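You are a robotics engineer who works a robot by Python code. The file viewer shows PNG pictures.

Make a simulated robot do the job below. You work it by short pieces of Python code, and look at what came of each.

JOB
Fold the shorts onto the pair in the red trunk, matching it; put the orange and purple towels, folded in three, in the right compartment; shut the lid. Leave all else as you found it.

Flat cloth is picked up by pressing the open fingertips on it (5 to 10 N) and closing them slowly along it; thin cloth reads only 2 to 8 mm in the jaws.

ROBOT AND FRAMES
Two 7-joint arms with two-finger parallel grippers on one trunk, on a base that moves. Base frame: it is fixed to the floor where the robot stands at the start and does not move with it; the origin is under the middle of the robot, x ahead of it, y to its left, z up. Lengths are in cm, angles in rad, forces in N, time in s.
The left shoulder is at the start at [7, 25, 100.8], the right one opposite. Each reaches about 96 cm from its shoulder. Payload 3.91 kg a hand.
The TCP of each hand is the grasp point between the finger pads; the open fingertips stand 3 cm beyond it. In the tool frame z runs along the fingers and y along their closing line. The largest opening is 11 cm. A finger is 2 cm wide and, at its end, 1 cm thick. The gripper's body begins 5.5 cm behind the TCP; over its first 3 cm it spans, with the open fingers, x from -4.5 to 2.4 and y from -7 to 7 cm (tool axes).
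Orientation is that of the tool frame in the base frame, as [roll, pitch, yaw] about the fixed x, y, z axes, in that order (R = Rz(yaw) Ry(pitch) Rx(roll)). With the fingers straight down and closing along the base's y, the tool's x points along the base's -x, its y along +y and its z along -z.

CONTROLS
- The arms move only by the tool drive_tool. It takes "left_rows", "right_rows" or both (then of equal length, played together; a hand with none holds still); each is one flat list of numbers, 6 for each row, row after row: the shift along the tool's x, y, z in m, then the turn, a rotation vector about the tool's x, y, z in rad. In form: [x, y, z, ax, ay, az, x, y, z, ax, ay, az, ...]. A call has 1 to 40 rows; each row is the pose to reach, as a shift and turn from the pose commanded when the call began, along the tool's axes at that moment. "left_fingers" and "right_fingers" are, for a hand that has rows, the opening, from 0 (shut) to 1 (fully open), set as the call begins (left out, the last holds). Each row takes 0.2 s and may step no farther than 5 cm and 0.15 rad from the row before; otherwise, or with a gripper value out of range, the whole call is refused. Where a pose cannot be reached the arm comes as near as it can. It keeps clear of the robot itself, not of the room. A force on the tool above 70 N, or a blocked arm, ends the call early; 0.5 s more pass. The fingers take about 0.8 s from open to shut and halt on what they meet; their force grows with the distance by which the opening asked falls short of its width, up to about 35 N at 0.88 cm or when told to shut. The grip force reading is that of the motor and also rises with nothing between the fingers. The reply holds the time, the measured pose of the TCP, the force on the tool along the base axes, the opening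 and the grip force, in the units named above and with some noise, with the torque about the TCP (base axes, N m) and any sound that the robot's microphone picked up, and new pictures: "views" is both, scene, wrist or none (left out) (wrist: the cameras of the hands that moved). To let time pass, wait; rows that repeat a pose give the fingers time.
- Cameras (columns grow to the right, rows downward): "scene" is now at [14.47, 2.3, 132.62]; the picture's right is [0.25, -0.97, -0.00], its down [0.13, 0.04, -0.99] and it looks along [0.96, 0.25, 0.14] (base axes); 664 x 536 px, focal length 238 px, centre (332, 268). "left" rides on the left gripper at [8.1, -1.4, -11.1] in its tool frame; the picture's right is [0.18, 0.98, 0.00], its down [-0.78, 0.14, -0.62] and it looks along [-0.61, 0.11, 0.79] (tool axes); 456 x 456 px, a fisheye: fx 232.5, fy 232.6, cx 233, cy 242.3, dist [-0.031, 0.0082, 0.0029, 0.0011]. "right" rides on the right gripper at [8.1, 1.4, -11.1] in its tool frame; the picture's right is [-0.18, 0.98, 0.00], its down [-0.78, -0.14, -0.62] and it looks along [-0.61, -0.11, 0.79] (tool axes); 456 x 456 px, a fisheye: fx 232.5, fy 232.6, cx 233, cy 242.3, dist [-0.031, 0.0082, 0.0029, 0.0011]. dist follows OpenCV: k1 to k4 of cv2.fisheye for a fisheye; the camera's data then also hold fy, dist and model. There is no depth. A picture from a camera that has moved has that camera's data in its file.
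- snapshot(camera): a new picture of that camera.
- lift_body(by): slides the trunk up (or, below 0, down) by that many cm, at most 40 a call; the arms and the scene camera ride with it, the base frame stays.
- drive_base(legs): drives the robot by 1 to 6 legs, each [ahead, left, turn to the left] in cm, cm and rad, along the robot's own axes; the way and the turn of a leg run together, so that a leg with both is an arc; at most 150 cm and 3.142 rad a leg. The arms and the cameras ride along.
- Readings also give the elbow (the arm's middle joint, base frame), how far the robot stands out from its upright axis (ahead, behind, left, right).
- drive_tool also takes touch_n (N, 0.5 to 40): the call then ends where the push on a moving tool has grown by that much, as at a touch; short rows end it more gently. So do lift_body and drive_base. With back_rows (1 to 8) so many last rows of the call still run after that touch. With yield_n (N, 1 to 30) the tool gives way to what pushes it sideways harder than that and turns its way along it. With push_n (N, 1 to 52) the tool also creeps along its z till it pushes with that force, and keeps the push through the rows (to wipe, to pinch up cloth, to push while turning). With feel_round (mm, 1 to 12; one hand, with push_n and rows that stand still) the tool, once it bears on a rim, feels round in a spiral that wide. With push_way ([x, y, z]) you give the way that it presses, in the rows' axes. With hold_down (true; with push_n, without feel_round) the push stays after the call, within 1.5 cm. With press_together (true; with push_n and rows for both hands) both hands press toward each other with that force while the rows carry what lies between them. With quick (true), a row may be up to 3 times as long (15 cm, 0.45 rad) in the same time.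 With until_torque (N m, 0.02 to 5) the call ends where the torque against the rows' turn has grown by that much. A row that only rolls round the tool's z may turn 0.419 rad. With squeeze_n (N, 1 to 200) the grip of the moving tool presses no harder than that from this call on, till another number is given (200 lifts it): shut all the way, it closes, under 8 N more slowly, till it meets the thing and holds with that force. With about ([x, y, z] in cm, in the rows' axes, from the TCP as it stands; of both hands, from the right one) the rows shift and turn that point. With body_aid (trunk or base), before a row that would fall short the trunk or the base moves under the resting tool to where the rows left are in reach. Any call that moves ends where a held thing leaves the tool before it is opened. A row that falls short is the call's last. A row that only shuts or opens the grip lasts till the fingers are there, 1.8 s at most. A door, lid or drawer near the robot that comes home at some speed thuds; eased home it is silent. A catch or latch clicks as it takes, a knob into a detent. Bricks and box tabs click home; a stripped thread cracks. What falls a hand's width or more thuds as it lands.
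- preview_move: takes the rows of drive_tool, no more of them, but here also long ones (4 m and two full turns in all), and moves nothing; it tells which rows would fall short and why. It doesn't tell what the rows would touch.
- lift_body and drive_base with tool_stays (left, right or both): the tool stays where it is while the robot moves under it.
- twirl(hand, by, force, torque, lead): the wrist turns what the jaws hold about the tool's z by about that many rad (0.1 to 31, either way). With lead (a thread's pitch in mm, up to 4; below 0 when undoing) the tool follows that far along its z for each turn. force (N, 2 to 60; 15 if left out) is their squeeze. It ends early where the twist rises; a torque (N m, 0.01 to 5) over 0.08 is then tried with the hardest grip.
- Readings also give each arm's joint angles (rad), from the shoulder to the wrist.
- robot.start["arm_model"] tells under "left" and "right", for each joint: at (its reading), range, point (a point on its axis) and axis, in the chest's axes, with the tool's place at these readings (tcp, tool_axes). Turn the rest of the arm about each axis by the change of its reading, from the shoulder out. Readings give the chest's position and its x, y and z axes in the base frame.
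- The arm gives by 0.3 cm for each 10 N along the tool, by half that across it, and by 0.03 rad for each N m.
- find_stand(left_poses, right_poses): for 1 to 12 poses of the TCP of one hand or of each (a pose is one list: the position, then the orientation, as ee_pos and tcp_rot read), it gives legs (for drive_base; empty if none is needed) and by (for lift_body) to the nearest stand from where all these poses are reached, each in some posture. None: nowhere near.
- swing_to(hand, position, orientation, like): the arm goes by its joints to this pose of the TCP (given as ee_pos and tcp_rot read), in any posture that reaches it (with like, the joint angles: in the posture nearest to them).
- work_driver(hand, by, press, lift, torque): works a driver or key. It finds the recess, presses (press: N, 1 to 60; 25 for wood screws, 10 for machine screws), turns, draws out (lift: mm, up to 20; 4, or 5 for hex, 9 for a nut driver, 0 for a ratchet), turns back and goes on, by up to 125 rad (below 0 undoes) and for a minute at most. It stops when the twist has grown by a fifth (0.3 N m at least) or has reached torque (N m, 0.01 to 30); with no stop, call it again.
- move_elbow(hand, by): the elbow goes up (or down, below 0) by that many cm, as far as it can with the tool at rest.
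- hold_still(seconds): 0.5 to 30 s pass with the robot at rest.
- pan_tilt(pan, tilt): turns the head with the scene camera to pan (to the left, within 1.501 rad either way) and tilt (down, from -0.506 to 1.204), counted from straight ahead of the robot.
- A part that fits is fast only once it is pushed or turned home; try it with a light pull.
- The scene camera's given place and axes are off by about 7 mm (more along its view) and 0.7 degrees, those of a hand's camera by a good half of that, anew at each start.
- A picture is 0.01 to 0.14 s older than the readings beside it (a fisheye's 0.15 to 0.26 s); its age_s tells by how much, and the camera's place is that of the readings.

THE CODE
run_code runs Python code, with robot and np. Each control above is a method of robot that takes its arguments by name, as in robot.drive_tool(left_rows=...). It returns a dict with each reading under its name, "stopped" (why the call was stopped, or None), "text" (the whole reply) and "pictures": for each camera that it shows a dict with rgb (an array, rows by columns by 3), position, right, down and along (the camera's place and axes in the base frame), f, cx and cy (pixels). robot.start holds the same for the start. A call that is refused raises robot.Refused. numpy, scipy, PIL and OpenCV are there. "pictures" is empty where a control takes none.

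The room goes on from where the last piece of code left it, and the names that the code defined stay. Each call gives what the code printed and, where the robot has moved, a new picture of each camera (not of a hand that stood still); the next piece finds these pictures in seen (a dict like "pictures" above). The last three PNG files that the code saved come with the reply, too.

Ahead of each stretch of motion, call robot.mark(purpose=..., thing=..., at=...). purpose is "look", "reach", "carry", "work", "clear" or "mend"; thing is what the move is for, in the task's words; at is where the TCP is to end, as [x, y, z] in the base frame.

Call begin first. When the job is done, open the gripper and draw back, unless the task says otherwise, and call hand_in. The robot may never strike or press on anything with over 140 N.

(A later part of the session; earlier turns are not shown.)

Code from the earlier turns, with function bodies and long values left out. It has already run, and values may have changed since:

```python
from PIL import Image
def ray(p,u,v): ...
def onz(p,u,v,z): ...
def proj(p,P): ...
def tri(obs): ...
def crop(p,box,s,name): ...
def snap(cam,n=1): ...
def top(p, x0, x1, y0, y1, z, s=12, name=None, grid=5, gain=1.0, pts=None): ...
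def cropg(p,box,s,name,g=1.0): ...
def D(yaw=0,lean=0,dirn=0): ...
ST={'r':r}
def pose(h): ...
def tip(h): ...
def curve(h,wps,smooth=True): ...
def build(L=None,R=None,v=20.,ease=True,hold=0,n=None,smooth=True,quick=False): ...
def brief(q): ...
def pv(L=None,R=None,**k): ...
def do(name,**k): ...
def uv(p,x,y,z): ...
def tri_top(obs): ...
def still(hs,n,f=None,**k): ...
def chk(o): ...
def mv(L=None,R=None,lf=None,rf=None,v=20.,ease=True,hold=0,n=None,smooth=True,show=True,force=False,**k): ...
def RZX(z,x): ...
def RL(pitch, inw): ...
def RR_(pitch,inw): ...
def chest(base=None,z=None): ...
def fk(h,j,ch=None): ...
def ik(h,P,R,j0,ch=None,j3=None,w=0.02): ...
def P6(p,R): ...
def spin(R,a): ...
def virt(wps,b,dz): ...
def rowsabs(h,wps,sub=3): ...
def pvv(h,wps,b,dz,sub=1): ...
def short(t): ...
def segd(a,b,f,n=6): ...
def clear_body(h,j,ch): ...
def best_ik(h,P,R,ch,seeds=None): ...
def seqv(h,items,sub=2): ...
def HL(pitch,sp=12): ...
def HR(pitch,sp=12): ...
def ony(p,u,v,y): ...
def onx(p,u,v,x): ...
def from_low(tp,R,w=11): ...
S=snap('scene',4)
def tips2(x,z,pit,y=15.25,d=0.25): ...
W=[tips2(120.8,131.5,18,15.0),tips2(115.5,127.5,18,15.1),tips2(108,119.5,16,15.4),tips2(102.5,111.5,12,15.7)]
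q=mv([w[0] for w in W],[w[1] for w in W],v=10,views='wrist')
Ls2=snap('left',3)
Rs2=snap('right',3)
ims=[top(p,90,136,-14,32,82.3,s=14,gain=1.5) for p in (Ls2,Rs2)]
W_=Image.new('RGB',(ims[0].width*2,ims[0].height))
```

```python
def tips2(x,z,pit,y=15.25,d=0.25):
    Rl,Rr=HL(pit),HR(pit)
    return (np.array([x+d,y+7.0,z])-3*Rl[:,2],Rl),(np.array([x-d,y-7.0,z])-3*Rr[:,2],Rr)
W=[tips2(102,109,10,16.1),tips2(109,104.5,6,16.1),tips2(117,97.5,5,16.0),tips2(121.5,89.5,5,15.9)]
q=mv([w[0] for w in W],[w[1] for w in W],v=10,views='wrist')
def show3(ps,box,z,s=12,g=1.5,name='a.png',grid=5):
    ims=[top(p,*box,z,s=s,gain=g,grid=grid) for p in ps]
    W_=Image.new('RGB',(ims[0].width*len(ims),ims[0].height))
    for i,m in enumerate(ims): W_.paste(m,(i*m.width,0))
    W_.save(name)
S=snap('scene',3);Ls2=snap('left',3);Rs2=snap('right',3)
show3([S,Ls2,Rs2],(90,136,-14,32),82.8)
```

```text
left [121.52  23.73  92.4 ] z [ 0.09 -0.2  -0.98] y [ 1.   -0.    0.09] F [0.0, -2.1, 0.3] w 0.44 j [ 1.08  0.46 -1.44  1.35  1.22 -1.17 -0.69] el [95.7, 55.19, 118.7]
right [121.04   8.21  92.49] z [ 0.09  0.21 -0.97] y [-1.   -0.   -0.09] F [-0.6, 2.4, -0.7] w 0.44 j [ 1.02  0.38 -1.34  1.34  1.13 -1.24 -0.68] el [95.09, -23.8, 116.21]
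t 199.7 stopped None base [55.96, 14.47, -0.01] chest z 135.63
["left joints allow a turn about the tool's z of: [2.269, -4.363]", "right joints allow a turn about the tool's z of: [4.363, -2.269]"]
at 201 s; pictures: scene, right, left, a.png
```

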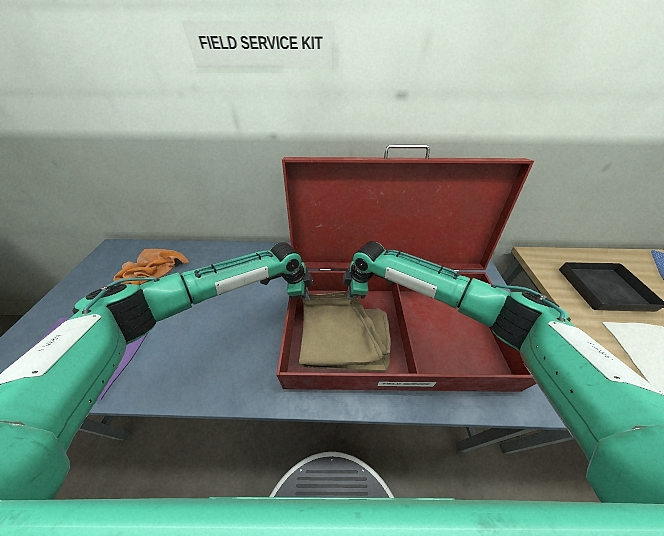

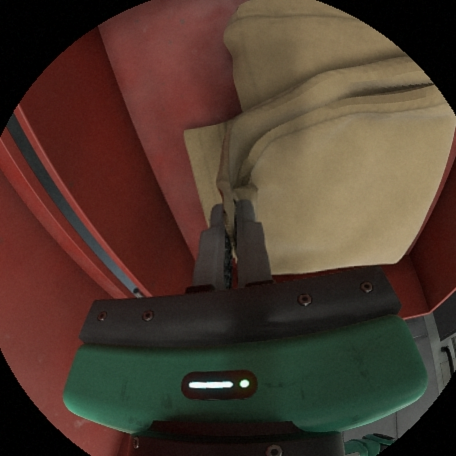

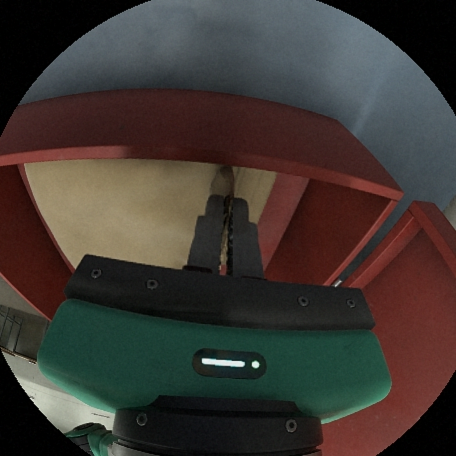

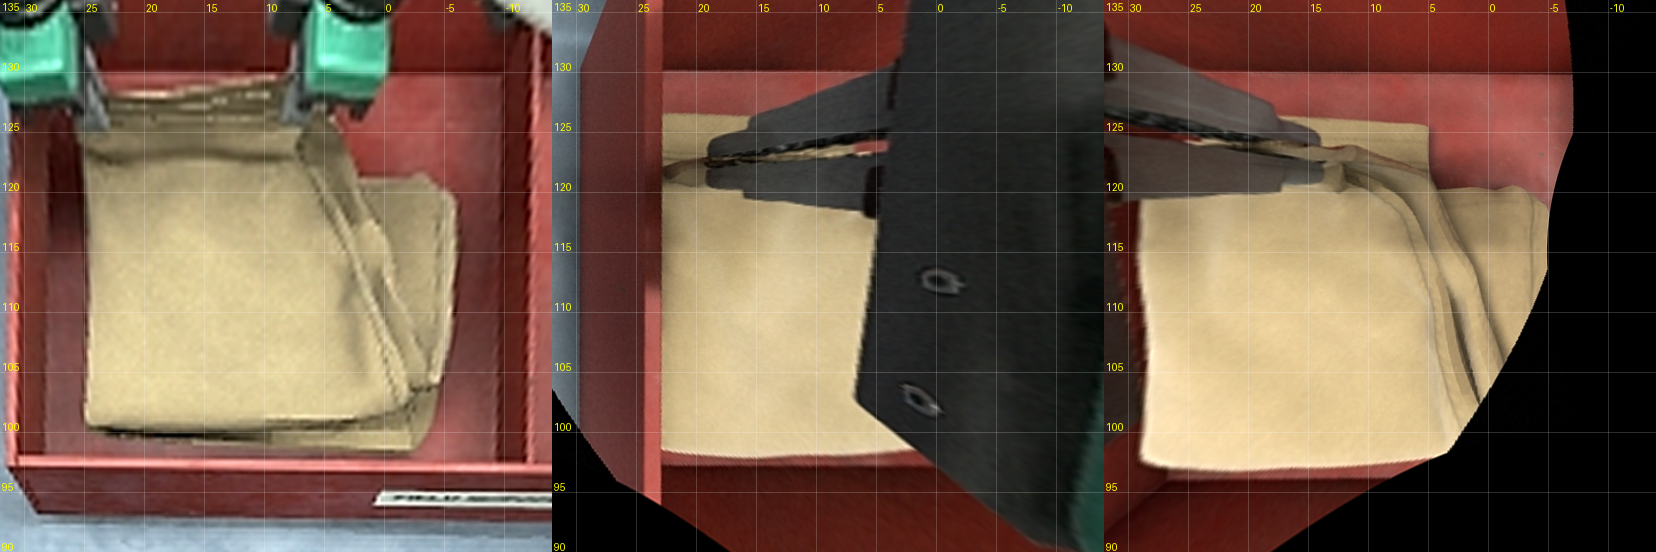

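```python
W=[tips2(122.8,87,5,15.8,0.4),tips2(123.3,85.3,5,15.8,0.4)]
q=mv([w[0] for w in W],[w[1] for w in W],v=5,touch_n=8)
robot.mark(purpose="clear", thing="shorts", at=[118,26,108])
W=[tips2(123.4,85.5,5,15.8,0.4)]
q=mv([w[0] for w in W],[w[1] for w in W],lf=0.3,rf=0.3,n=3,ease=False,show=False)
W=[tips2(124.2,87,5,15.8,0.4),tips2(125.3,90,5,15.8,0.3),tips2(122,98,8,15.8,0)]
Lw=[w[0] for w in W]+[((112,31,110),HL(15))];Rw=[w[1] for w in W]+[((112,-2,110),HR(15))]
q=mv(Lw,Rw,v=12,views='wrist')
S=snap('scene',3);Ls2=snap('left',3);Rs2=snap('right',3)
show3([S,Ls2,Rs2],(90,136,-14,32),83.3)
```

```text
left [123.45  23.47  88.22] z [ 0.08 -0.2  -0.98] y [1.   0.01 0.08] F [0.1, -0.8, 0.5] w 0.44 j [ 1.04  0.38 -1.44  1.18  1.22 -1.11 -0.78] el [95.9, 52.41, 116.89]
right [122.67   8.07  88.2 ] z [ 0.08  0.21 -0.97] y [-1.    0.   -0.08] F [0.0, 0.8, -0.2] w 0.44 j [ 1.    0.33 -1.36  1.18  1.14 -1.16 -0.76] el [95.2, -21.58, 115.11]
t 203.6 stopped None base [55.97, 14.47, -0.01] chest z 135.7
["left joints allow a turn about the tool's z of: [2.269, -4.363]", "right joints allow a turn about the tool's z of: [4.363, -2.269]"]
left [112.    31.02 110.08] z [ 0.25 -0.21 -0.95] y [0.97 0.   0.26] F [0.4, 0.2, 0.1] w 3.37 j [ 1.23  0.84 -1.36  2.02  1.2  -1.32 -0.43] el [89.79, 67.9, 126.72]
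right [111.91  -1.85 110.04] z [ 0.25  0.21 -0.95] y [-0.97  0.   -0.26] F [-0.3, 0.0, -0.2] w 3.33 j [ 1.13  0.81 -1.24  2.01  1.16 -1.4  -0.47] el [89.2, -38.11, 123.91]
t 208.8 stopped None base [55.96, 14.47, -0.01] chest z 135.64
["left joints allow a turn about the tool's z of: [2.618, -3.84]", "right joints allow a turn about the tool's z of: [3.84, -2.618]"]
at 209 s; pictures: scene, right, left, a.png
```

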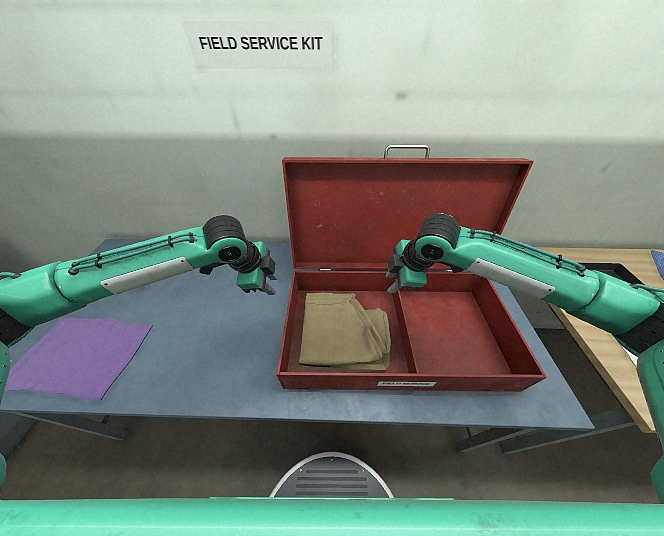

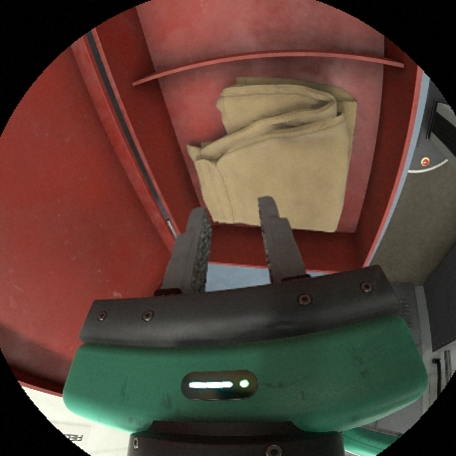

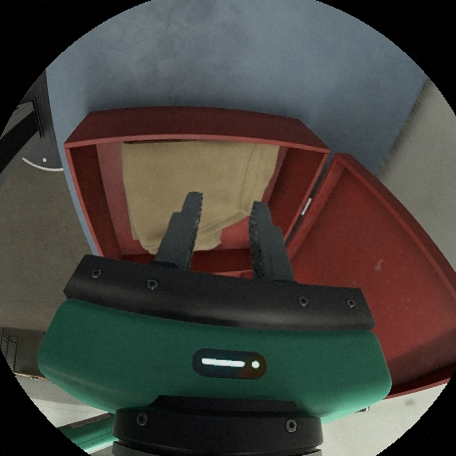

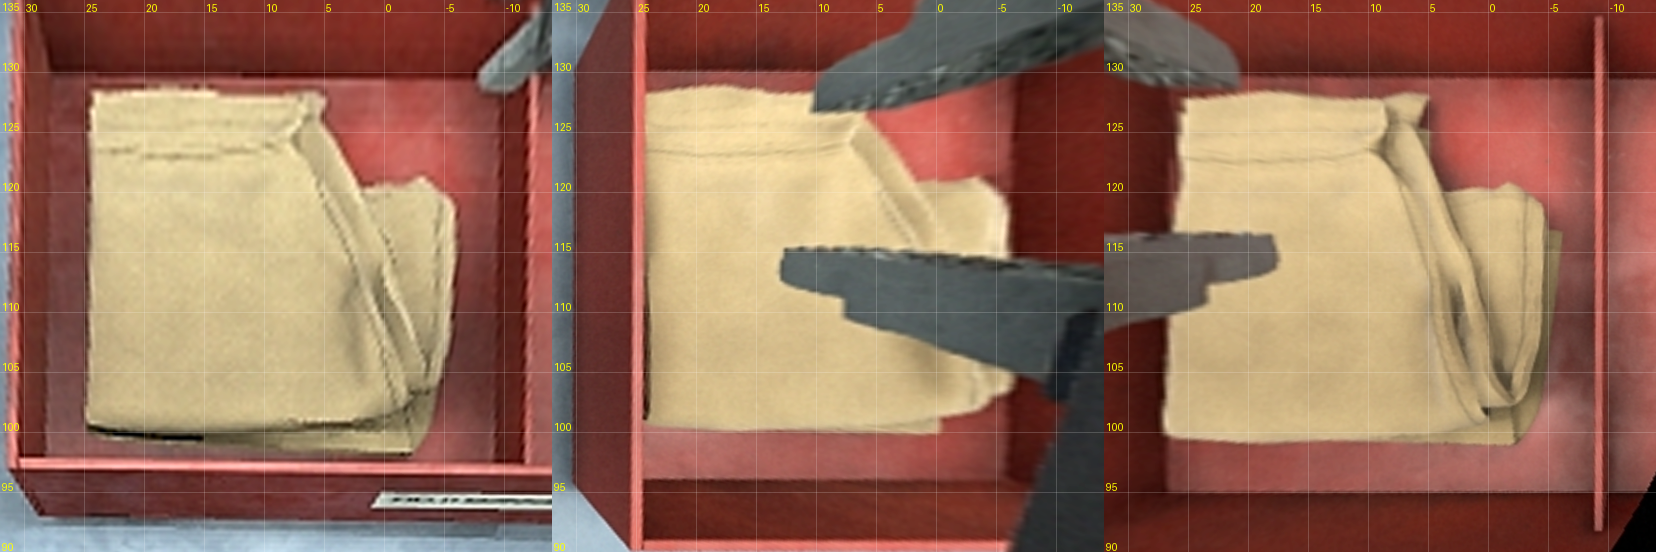

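```python
robot.mark(purpose="reach", thing="orange towel", at=[148,84,84])
q=do('drive_base',legs=[[8,70,0]])
S=snap('scene',5);Ls2=snap('left',4);Rs2=snap('right',4)
show3([S,Ls2,Rs2],(128,166,75,117),81.5,s=12,g=1.3)
c=proj(S,[147,96,81])[0].astype(int);cropg(S,(c[0]-50,c[1]-35,c[0]+50,c[1]+35),10,'b.png',1.3)
```

```text
left [120.31 100.26 110.13] z [ 0.25 -0.21 -0.94] y [0.97 0.   0.26] F [0.1, 0.3, -0.3] w 3.37 j [ 1.23  0.84 -1.36  2.02  1.19 -1.32 -0.43] el [98.09, 137.28, 126.71]
right [120.26  67.36 110.05] z [ 0.25  0.21 -0.95] y [-0.97  0.   -0.26] F [-0.3, -0.1, -0.3] w 3.33 j [ 1.13  0.81 -1.24  2.01  1.16 -1.4  -0.47] el [97.61, 31.2, 123.89]
t 212.8 stopped None base [64.27, 83.59, -0.006] chest z 135.66
at 213 s; pictures: scene, right, left, a.png, b.png
```

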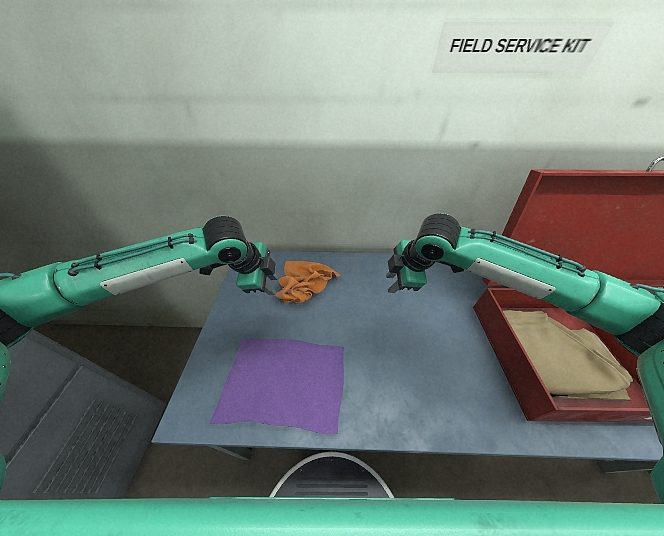

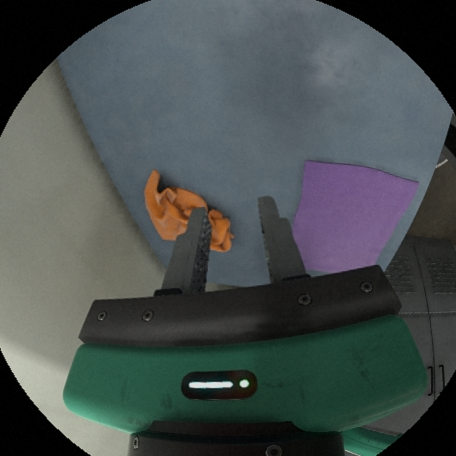

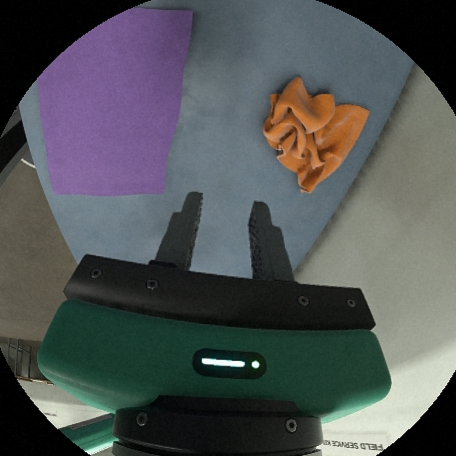

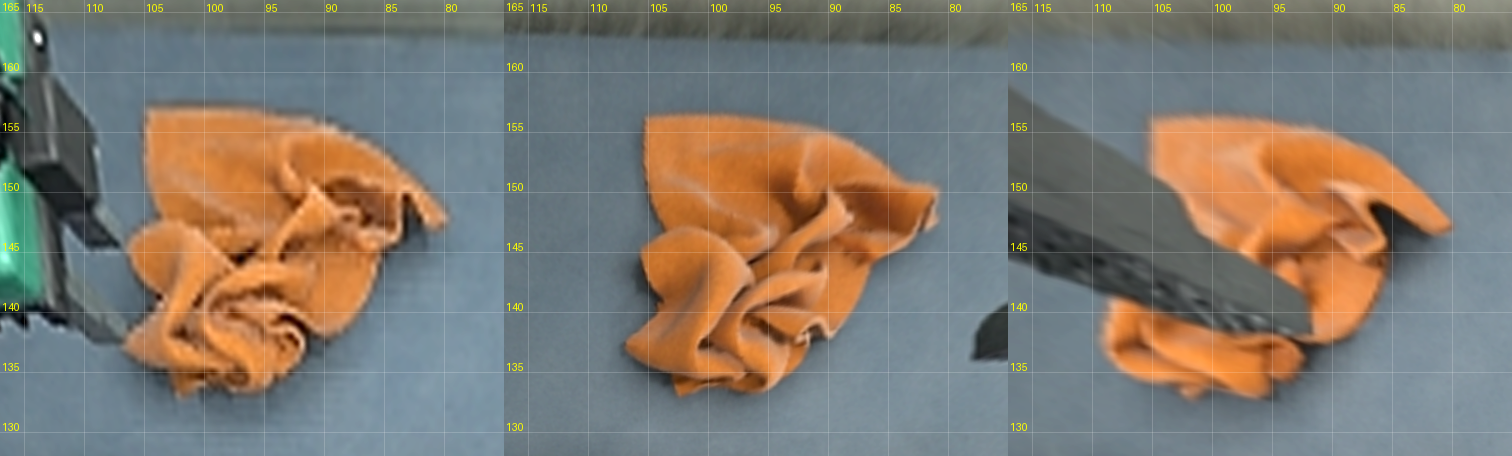

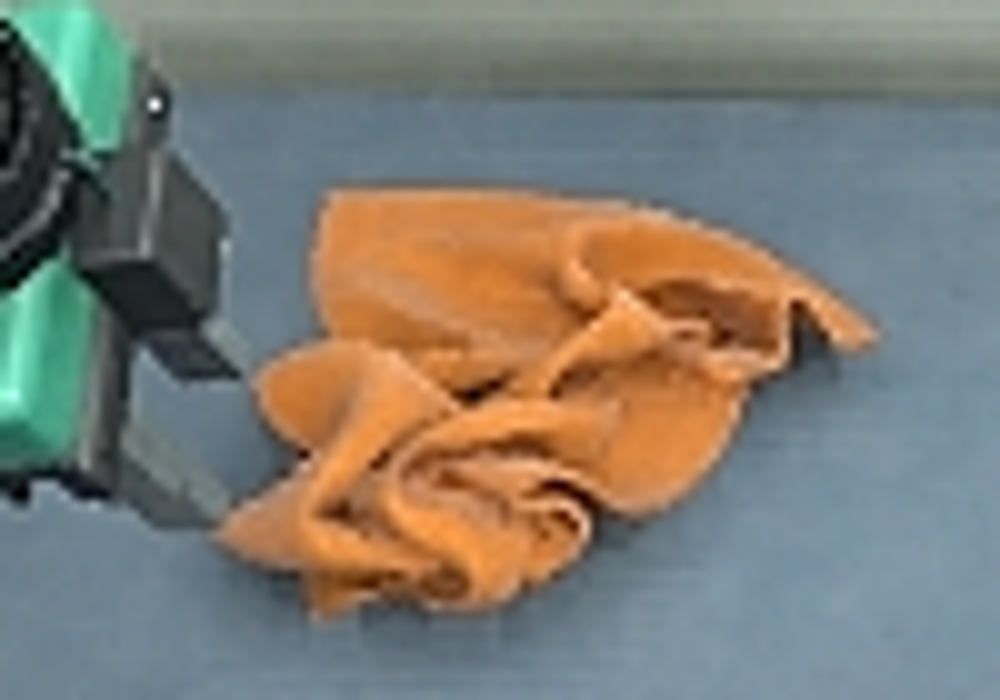

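```python
b0=ST['r']['robot x, y, heading']
Lw=[((135,103,103),D(215,22,0)),((149,104,92),D(180,26,0))]
Rw=[((132,76,103),D(135,20,10)),((143,81,92),D(160,22,0))]
for b,dz in [((68,88,0),-16),((68,88,0),-20)]:
    print(seqv('left',[(Lw+[((153.7,104,83),D(180,26,0))],b,dz)]),seqv('right',[(Rw+[((148,82,83),D(160,22,0))],b,dz)]))
```

```text
every row is in reach every row is in reach
every row is in reach every row is in reach
at 213 s; pictures: scene
```

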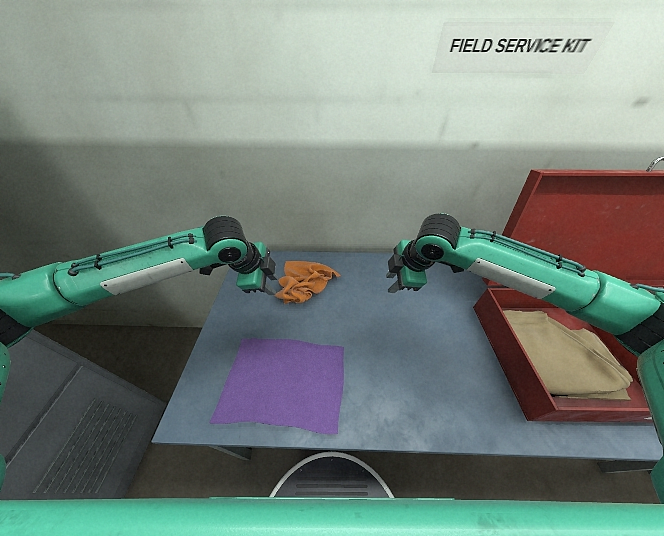

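```python
q=robot.lift_body(by=-16); ST['r']=q
q=robot.drive_base(legs=[[4,5,0]]); ST['r']=q
Lw=[((137,105,96),D(222,22,0)),((149.5,104,93),D(180,26,0))]
Rw=[((134,76,95),D(125,20,10)),((143.5,80,92),D(160,22,0))]
q=mv(Lw,Rw,lf=0.36,rf=0.4,v=18,views='both')
Ls3=snap('left',4);Rs3=snap('right',4)
show3([Ls3,Rs3],(136,164,74,112),80.6,s=20,g=1.3,grid=2)
cropg(Rs3,(120,60,340,280),4,'b.png',1.4)
```

```text
left [149.53 104.05  92.99] z [ 0.44  0.   -0.9 ] y [ 0. -1. -0.] F [0.5, 0.7, -0.7] w 3.94 j [ 1.44  0.41 -1.58  1.16  1.14 -1.14 -2.29] el [112.6, 127.8, 114.71]
right [143.51  80.05  92.03] z [ 0.37  0.   -0.93] y [-0.32 -0.94 -0.13] F [-0.5, -0.1, -0.1] w 4.45 j [ 1.37  0.36 -1.5   1.31  1.07 -1.3  -1.8 ] el [112.4, 51.4, 112.1]
t 220.9 stopped None base [68.4, 89.19, -0.006] chest z 119.61
["left joints allow a turn about the tool's z of: [0.698, -6.109]", "right joints allow a turn about the tool's z of: [5.585, -1.222]"]
at 221 s; pictures: scene, right, left, a.png, b.png
```

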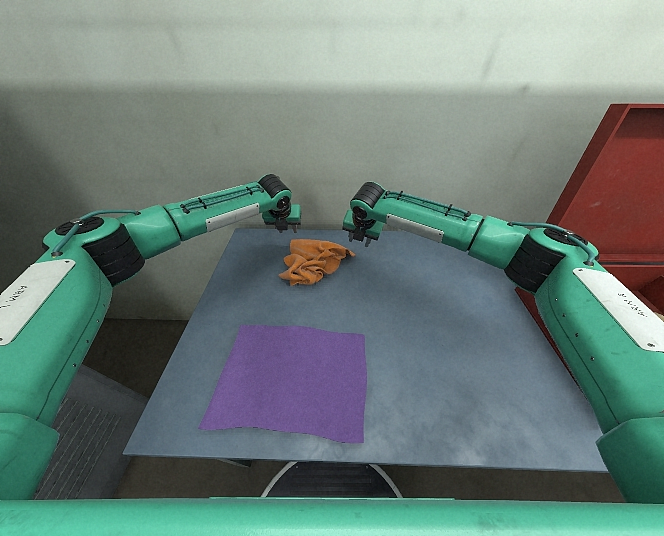

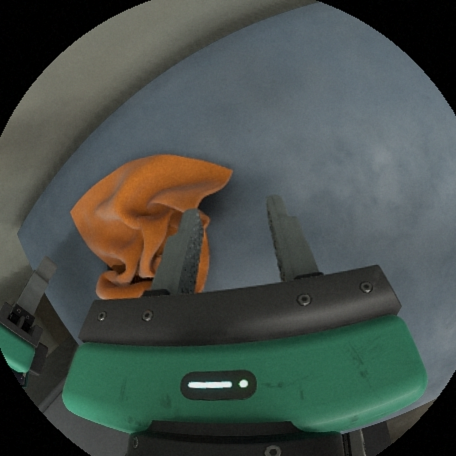

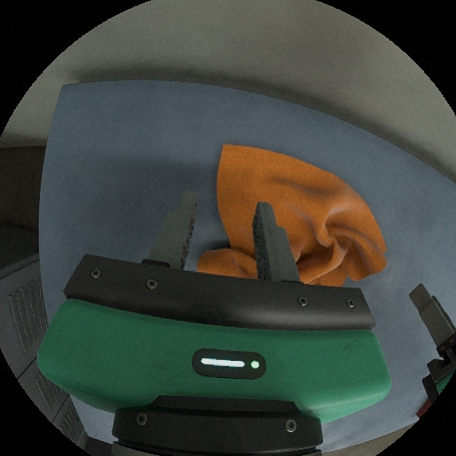

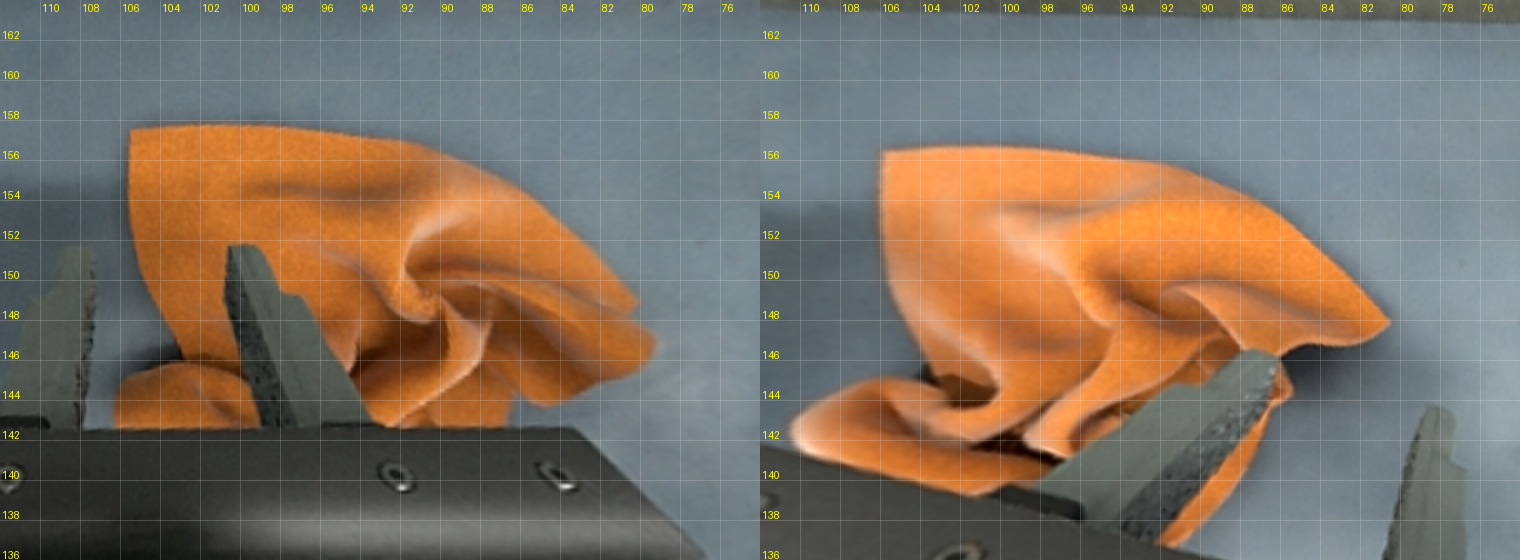

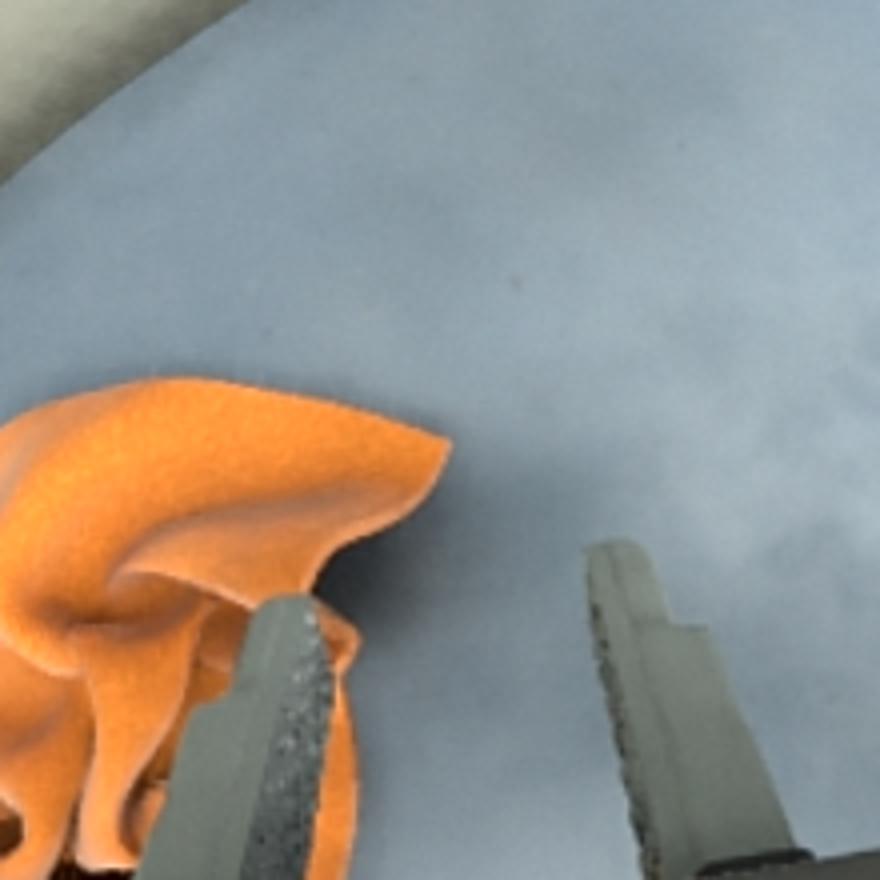

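```python
def T(tp,R): return (np.array(tp,float)-3*R[:,2],R)
Rl=D(180,26,0);Rr=D(72,28,72)
Lw=[T((155.4,104.3,86),Rl),T((155.6,104.3,82),Rl)]
Rw=[T((147.8,81,87),D(85,27,62)),T((148.3,82.0,82),Rr)]
q=mv(Lw,Rw,lf=0.36,rf=0.46,v=14,views='wrist')
Ls3=snap('left',2);Rs3=snap('right',2)
cropg({'rgb':np.hstack([Ls3['rgb'][100:300,130:340],Rs3['rgb'][100:300,130:340]])},(0,0,420,200),3,'a.png',1.5)
```

```text
left [154.42 104.18  84.61] z [ 0.44  0.   -0.9 ] y [ 0. -1. -0.] F [0.4, 0.3, -0.4] w 3.94 j [ 1.33  0.24 -1.59  0.76  1.19 -0.97 -2.48] el [113.59, 121.11, 110.4]
right [147.92  80.66  84.59] z [ 0.15  0.44 -0.88] y [-0.95  0.31 -0.  ] F [-0.7, -0.1, -0.2] w 5.03 j [ 1.15  0.23 -1.11  0.82  1.38 -1.18 -0.84] el [111.31, 56.2, 104.29]
t 226.0 stopped None base [68.4, 89.19, -0.006] chest z 119.63
["left joints allow a turn about the tool's z of: [0.524, -5.76]", "right joints allow a turn about the tool's z of: [3.84, -2.094]"]
at 226 s; pictures: scene, right, left, a.png
```

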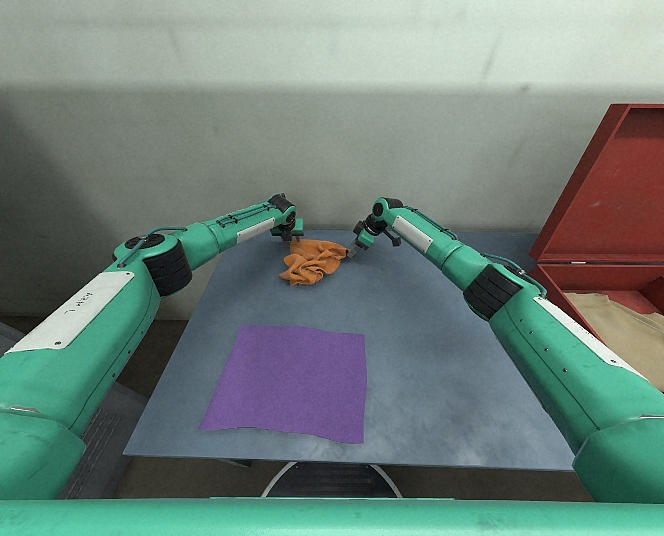

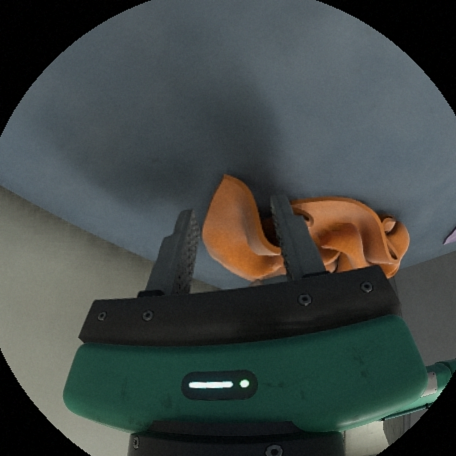

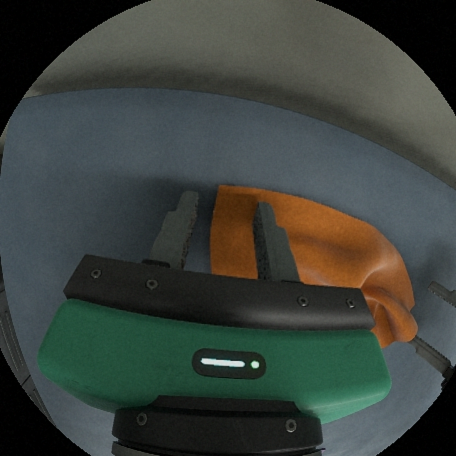

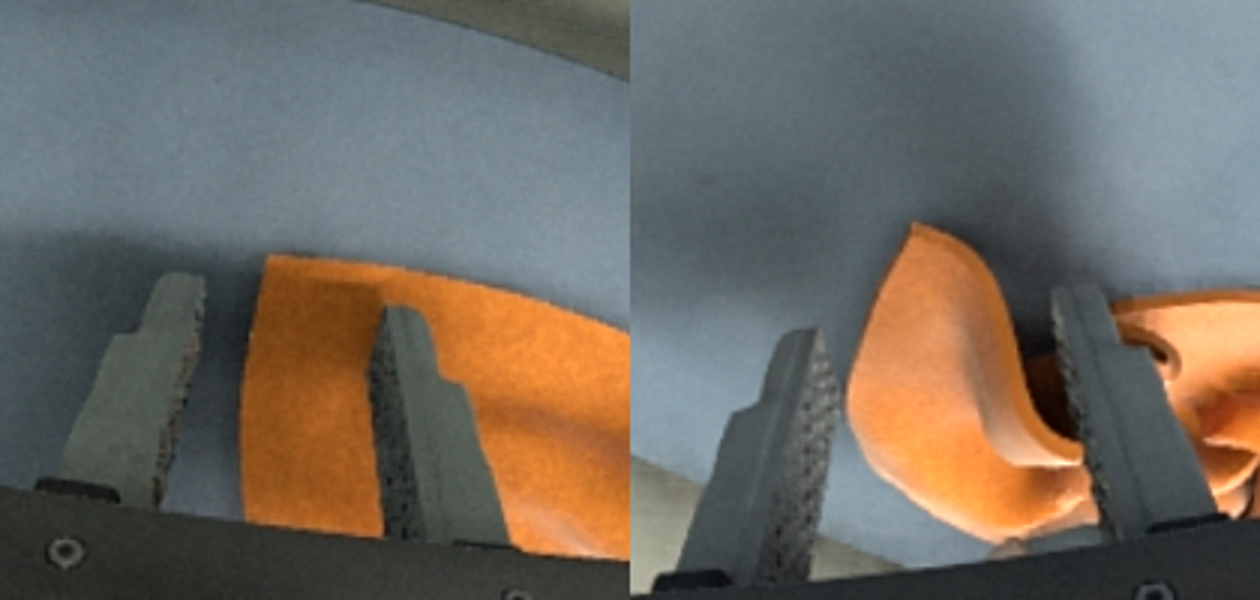

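```python
q=mv([T((155.3,104.4,81.1),Rl)],[T((148.3,82.1,81.1),Rr)],n=2,ease=False,show=False)
q=still(['left','right'],3,None,push_n=6); brief(q)
q=still(['left','right'],4,0.0,push_n=6,views='wrist'); brief(q); print(q['left_finger_force'],q['right_finger_force'])
```

```text
left [154.1  104.41  83.68] z [ 0.44 -0.01 -0.9 ] y [-0.01 -1.    0.  ] F [-0.4, 1.1, 5.5] w 3.94 j [ 1.32  0.24 -1.59  0.76  1.18 -0.95 -2.5 ] el [113.39, 121.2, 109.8]
right [147.97  81.07  83.14] z [ 0.15  0.45 -0.88] y [-0.95  0.31  0.  ] F [-0.6, -0.1, -0.3] w 5.03 j [ 1.13  0.21 -1.1   0.77  1.39 -1.16 -0.87] el [111.19, 57.09, 103.69]
t 227.8 stopped None base [68.4, 89.19, -0.006] chest z 119.63
["left joints allow a turn about the tool's z of: [0.524, -5.76]", "right joints allow a turn about the tool's z of: [3.84, -2.094]"]
left [154.12 104.29  83.71] z [ 0.44 -0.01 -0.9 ] y [-0.01 -1.    0.01] F [0.2, -0.1, 5.9] w 0.41 j [ 1.32  0.24 -1.58  0.75  1.18 -0.95 -2.5 ] el [113.5, 121.11, 109.69]
right [148.07  81.38  82.95] z [ 0.15  0.45 -0.88] y [-0.95  0.31 -0.  ] F [-0.6, -1.6, 6.8] w 0.27 j [ 1.13  0.19 -1.1   0.75  1.38 -1.16 -0.88] el [111.3, 57.71, 103.71]
t 229.8 stopped None base [68.4, 89.19, -0.006] chest z 119.63
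["left joints allow a turn about the tool's z of: [0.524, -5.76]", "right joints allow a turn about the tool's z of: [3.84, -2.094]"]
34.7 34.7
at 230 s; pictures: scene, right, left
```

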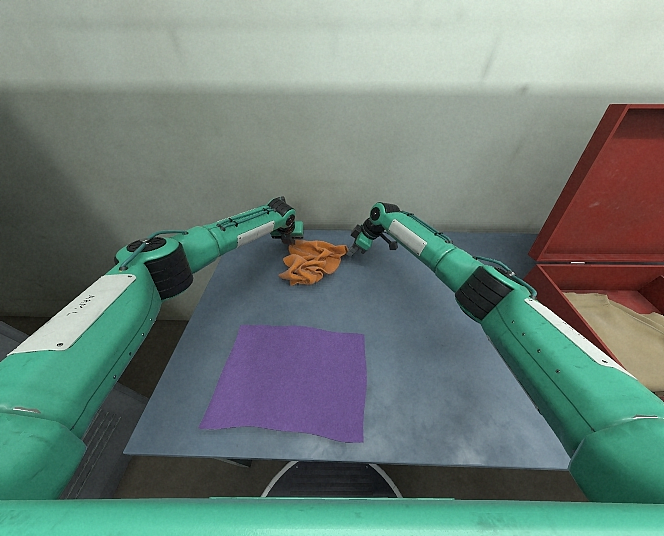

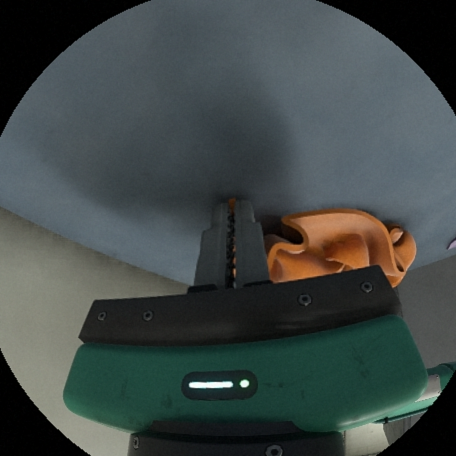

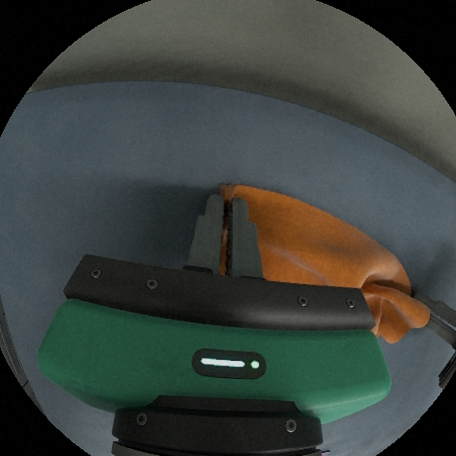

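```python
robot.mark(purpose="work", thing="orange towel", at=[132,100,127])
Lw=[T((153,103.5,90),Rl),T((145,102,106),D(180,26,0)),T((135,100.5,124),D(185,28,-10))]
Rw=[T((148,81,90),D(75,28,65)),T((144,78.7,106),D(82,32,50)),T((135,77,124),D(90,35,45))]
q=mv(Lw,Rw,v=16,views='wrist',hold=2)
q=do('pan_tilt',pan=0.0,tilt=0.6)
S=snap('scene',1);cropg(S,(250,150,420,370),5,'a.png',1.3)
```

```text
left [133.7  100.65 126.33] z [ 0.46 -0.08 -0.88] y [ 0.06 -0.99  0.12] F [0.9, 0.5, -0.8] w 0.37 j [ 1.87  0.56 -1.35  1.63  1.46 -1.63 -1.98] el [108.82, 133.1, 130.31]
right [134.01  75.95 126.14] z [ 0.4   0.4  -0.82] y [-0.91  0.09 -0.4 ] F [-0.6, 0.3, -0.5] w 0.27 j [ 1.57  0.58 -0.95  1.64  1.46 -1.59 -0.56] el [109.2, 42.9, 120.61]
t 234.0 stopped None base [68.4, 89.19, -0.006] chest z 119.57
["left joints allow a turn about the tool's z of: [0.873, -5.061]", "right joints allow a turn about the tool's z of: [3.665, -2.443]"]
left [133.71 100.63 126.34] z [ 0.46 -0.08 -0.88] y [ 0.06 -0.99  0.12] F [0.8, 0.4, -0.8] w 0.37 j [ 1.87  0.56 -1.35  1.63  1.46 -1.63 -1.98] el [108.82, 133.1, 130.31]
right [133.98  75.93 126.14] z [ 0.4   0.4  -0.82] y [-0.91  0.09 -0.4 ] F [-0.8, 0.2, -0.4] w 0.27 j [ 1.57  0.58 -0.95  1.64  1.46 -1.59 -0.56] el [109.2, 42.9, 120.61]
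t 235.4 stopped None base [68.4, 89.19, -0.006] chest z 119.57
at 236 s; pictures: scene, right, left, a.png
```

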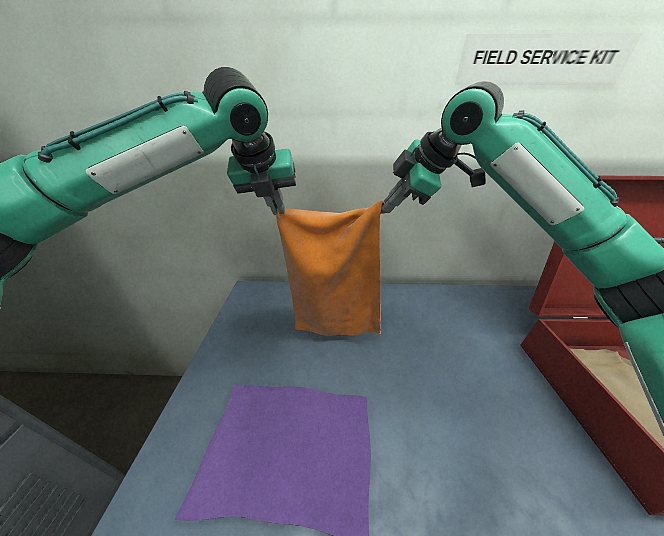

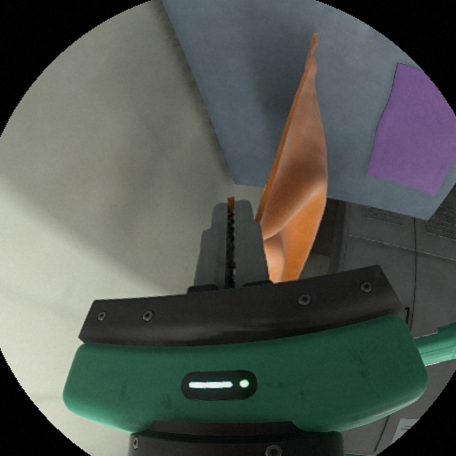

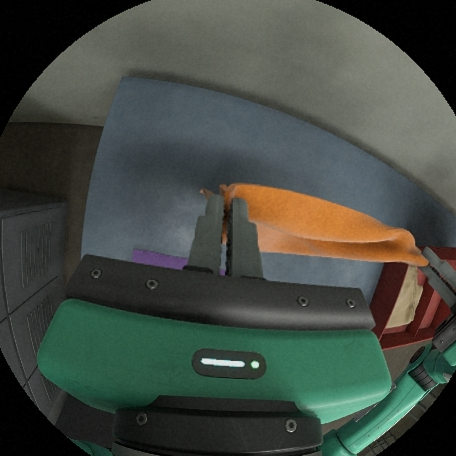

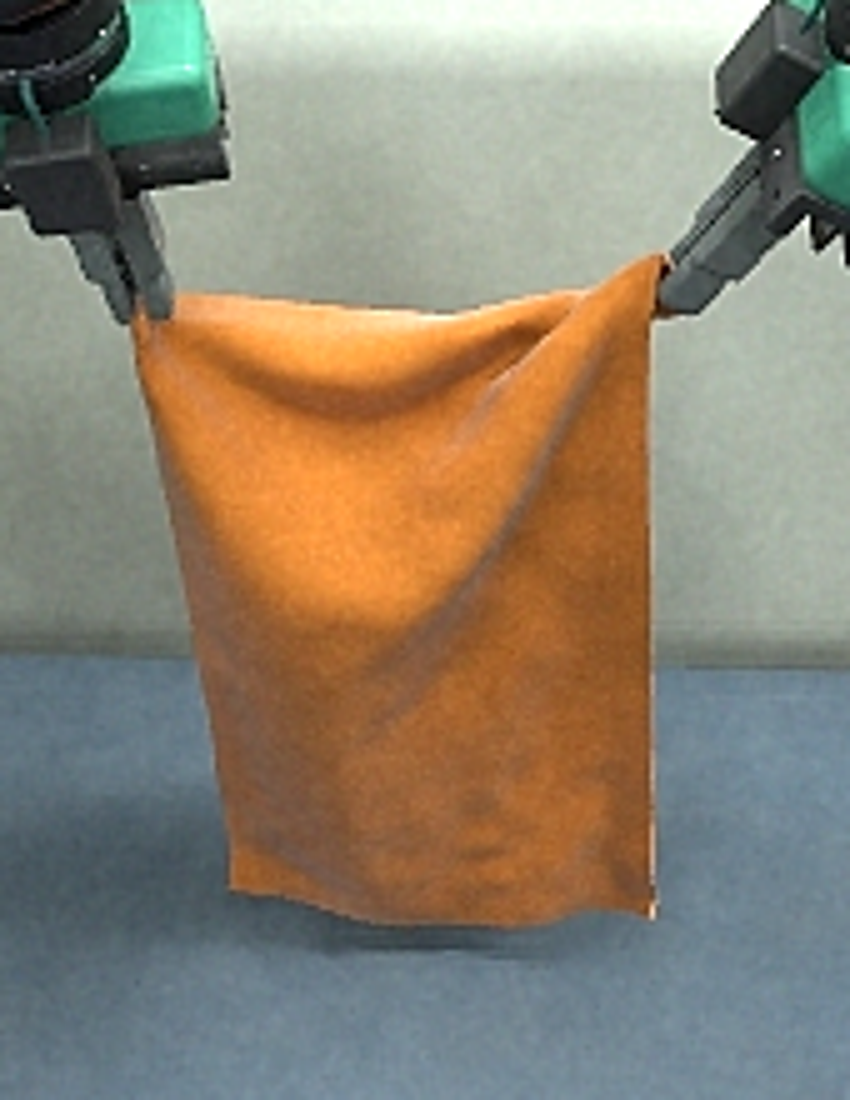

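```python
S=snap('scene',2);Rs3=snap('right',2);Ls3=snap('left',2)
print(tri([(S,250+655/5,150+912/5),(Rs3,315,34)]),tri([(S,250+230/5,150+888/5),(Ls3,203,190)]))
print(onx(S,250+230/5,150+888/5,135),onx(S,250+430/5,150+925/5,135),tip('left'),tip('right'))
b2=(58,61,0)
dx,dy=b2[0]-68.4,b2[1]-89.2
Rl=D(182,28,-5);Rr=D(90,32,45)
def pair(x,z,yc=61,h=12.4,Rl=Rl,Rr=Rr): return T((x,yc+h,z),Rl),T((x,yc-h,z),Rr)
W=[pair(135+dx,124,88.8+dy),pair(97,123),pair(97,119),pair(103,114),pair(120,97),pair(134,84),pair(137,82.3)]
print(seqv('left',[([w[0] for w in W],b2,0)]),seqv('right',[([w[1] for w in W],b2,0)]))
```

```text
(array([131.94,  73.95,  86.47]), [0.39297370806130943, 0.39297370806130405]) (array([137.08, 100.34,  82.64]), [0.2463142786958758, 0.24631427869592665])
[135.   100.13  84.93] [135.    87.28  81.28] [135.09 100.39 123.69] [135.18  77.14 123.67]
every row is in reach every row is in reach
at 239 s; pictures: scene
```

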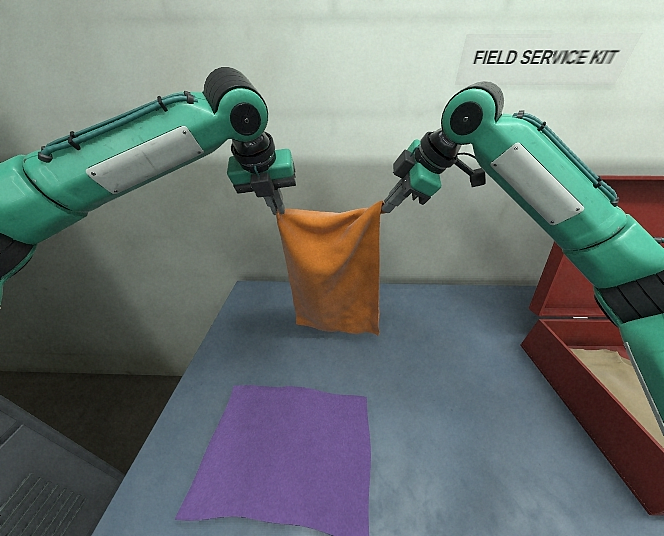

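```python
robot.mark(purpose="work", thing="orange towel", at=[135,73,85])
q=robot.drive_base(legs=[[-10,-28,0]]); ST['r']=q; print(q['robot x, y, heading'])
W=[pair(112,125,h=12.2),pair(97,124,h=12.3),pair(96,121,h=12.3),pair(103,115.5,h=12.3),pair(120,99,h=12.3),pair(133,86.5,h=12.3),pair(137.5,82.5,h=12.3)]
q=mv([w[0] for w in W],[w[1] for w in W],v=15,views='wrist')
q=do('pan_tilt',pan=0.0,tilt=0.85)
S=snap('scene',3);top(S,86,146,36,86,80.6,s=16,name='a.png',gain=1.3)
```

```text
[58.02, 61.36, -0.012]
left [136.03  73.41  85.21] z [ 0.47 -0.05 -0.88] y [ 0.02 -1.    0.06] F [0.7, -2.1, -0.5] w 0.41 j [ 1.35  0.42 -1.67  1.25  1.04 -1.   -2.08] el [101.7, 100.19, 111.4]
right [136.4   47.74  85.04] z [ 0.37  0.38 -0.85] y [-0.92  0.07 -0.37] F [-0.9, 2.7, -0.4] w 0.27 j [ 1.08  0.43 -1.15  1.16  1.19 -1.   -0.98] el [97.7, 20.51, 102.79]
t 248.4 stopped None base [58.02, 61.36, -0.012] chest z 119.56
["left joints allow a turn about the tool's z of: [1.047, -6.109]", "right joints allow a turn about the tool's z of: [4.712, -1.92]"]
left [136.03  73.41  85.19] z [ 0.47 -0.05 -0.88] y [ 0.02 -1.    0.06] F [0.7, -2.1, -0.6] w 0.41 j [ 1.35  0.42 -1.67  1.25  1.04 -1.   -2.08] el [101.7, 100.19, 111.4]
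right [136.41  47.72  85.02] z [ 0.37  0.38 -0.85] y [-0.92  0.07 -0.37] F [-0.8, 2.8, -0.2] w 0.27 j [ 1.08  0.43 -1.15  1.16  1.19 -1.   -0.99] el [97.7, 20.51, 102.79]
t 249.6 stopped None base [58.02, 61.36, -0.012] chest z 119.56
at 250 s; pictures: scene, right, left, a.png
```

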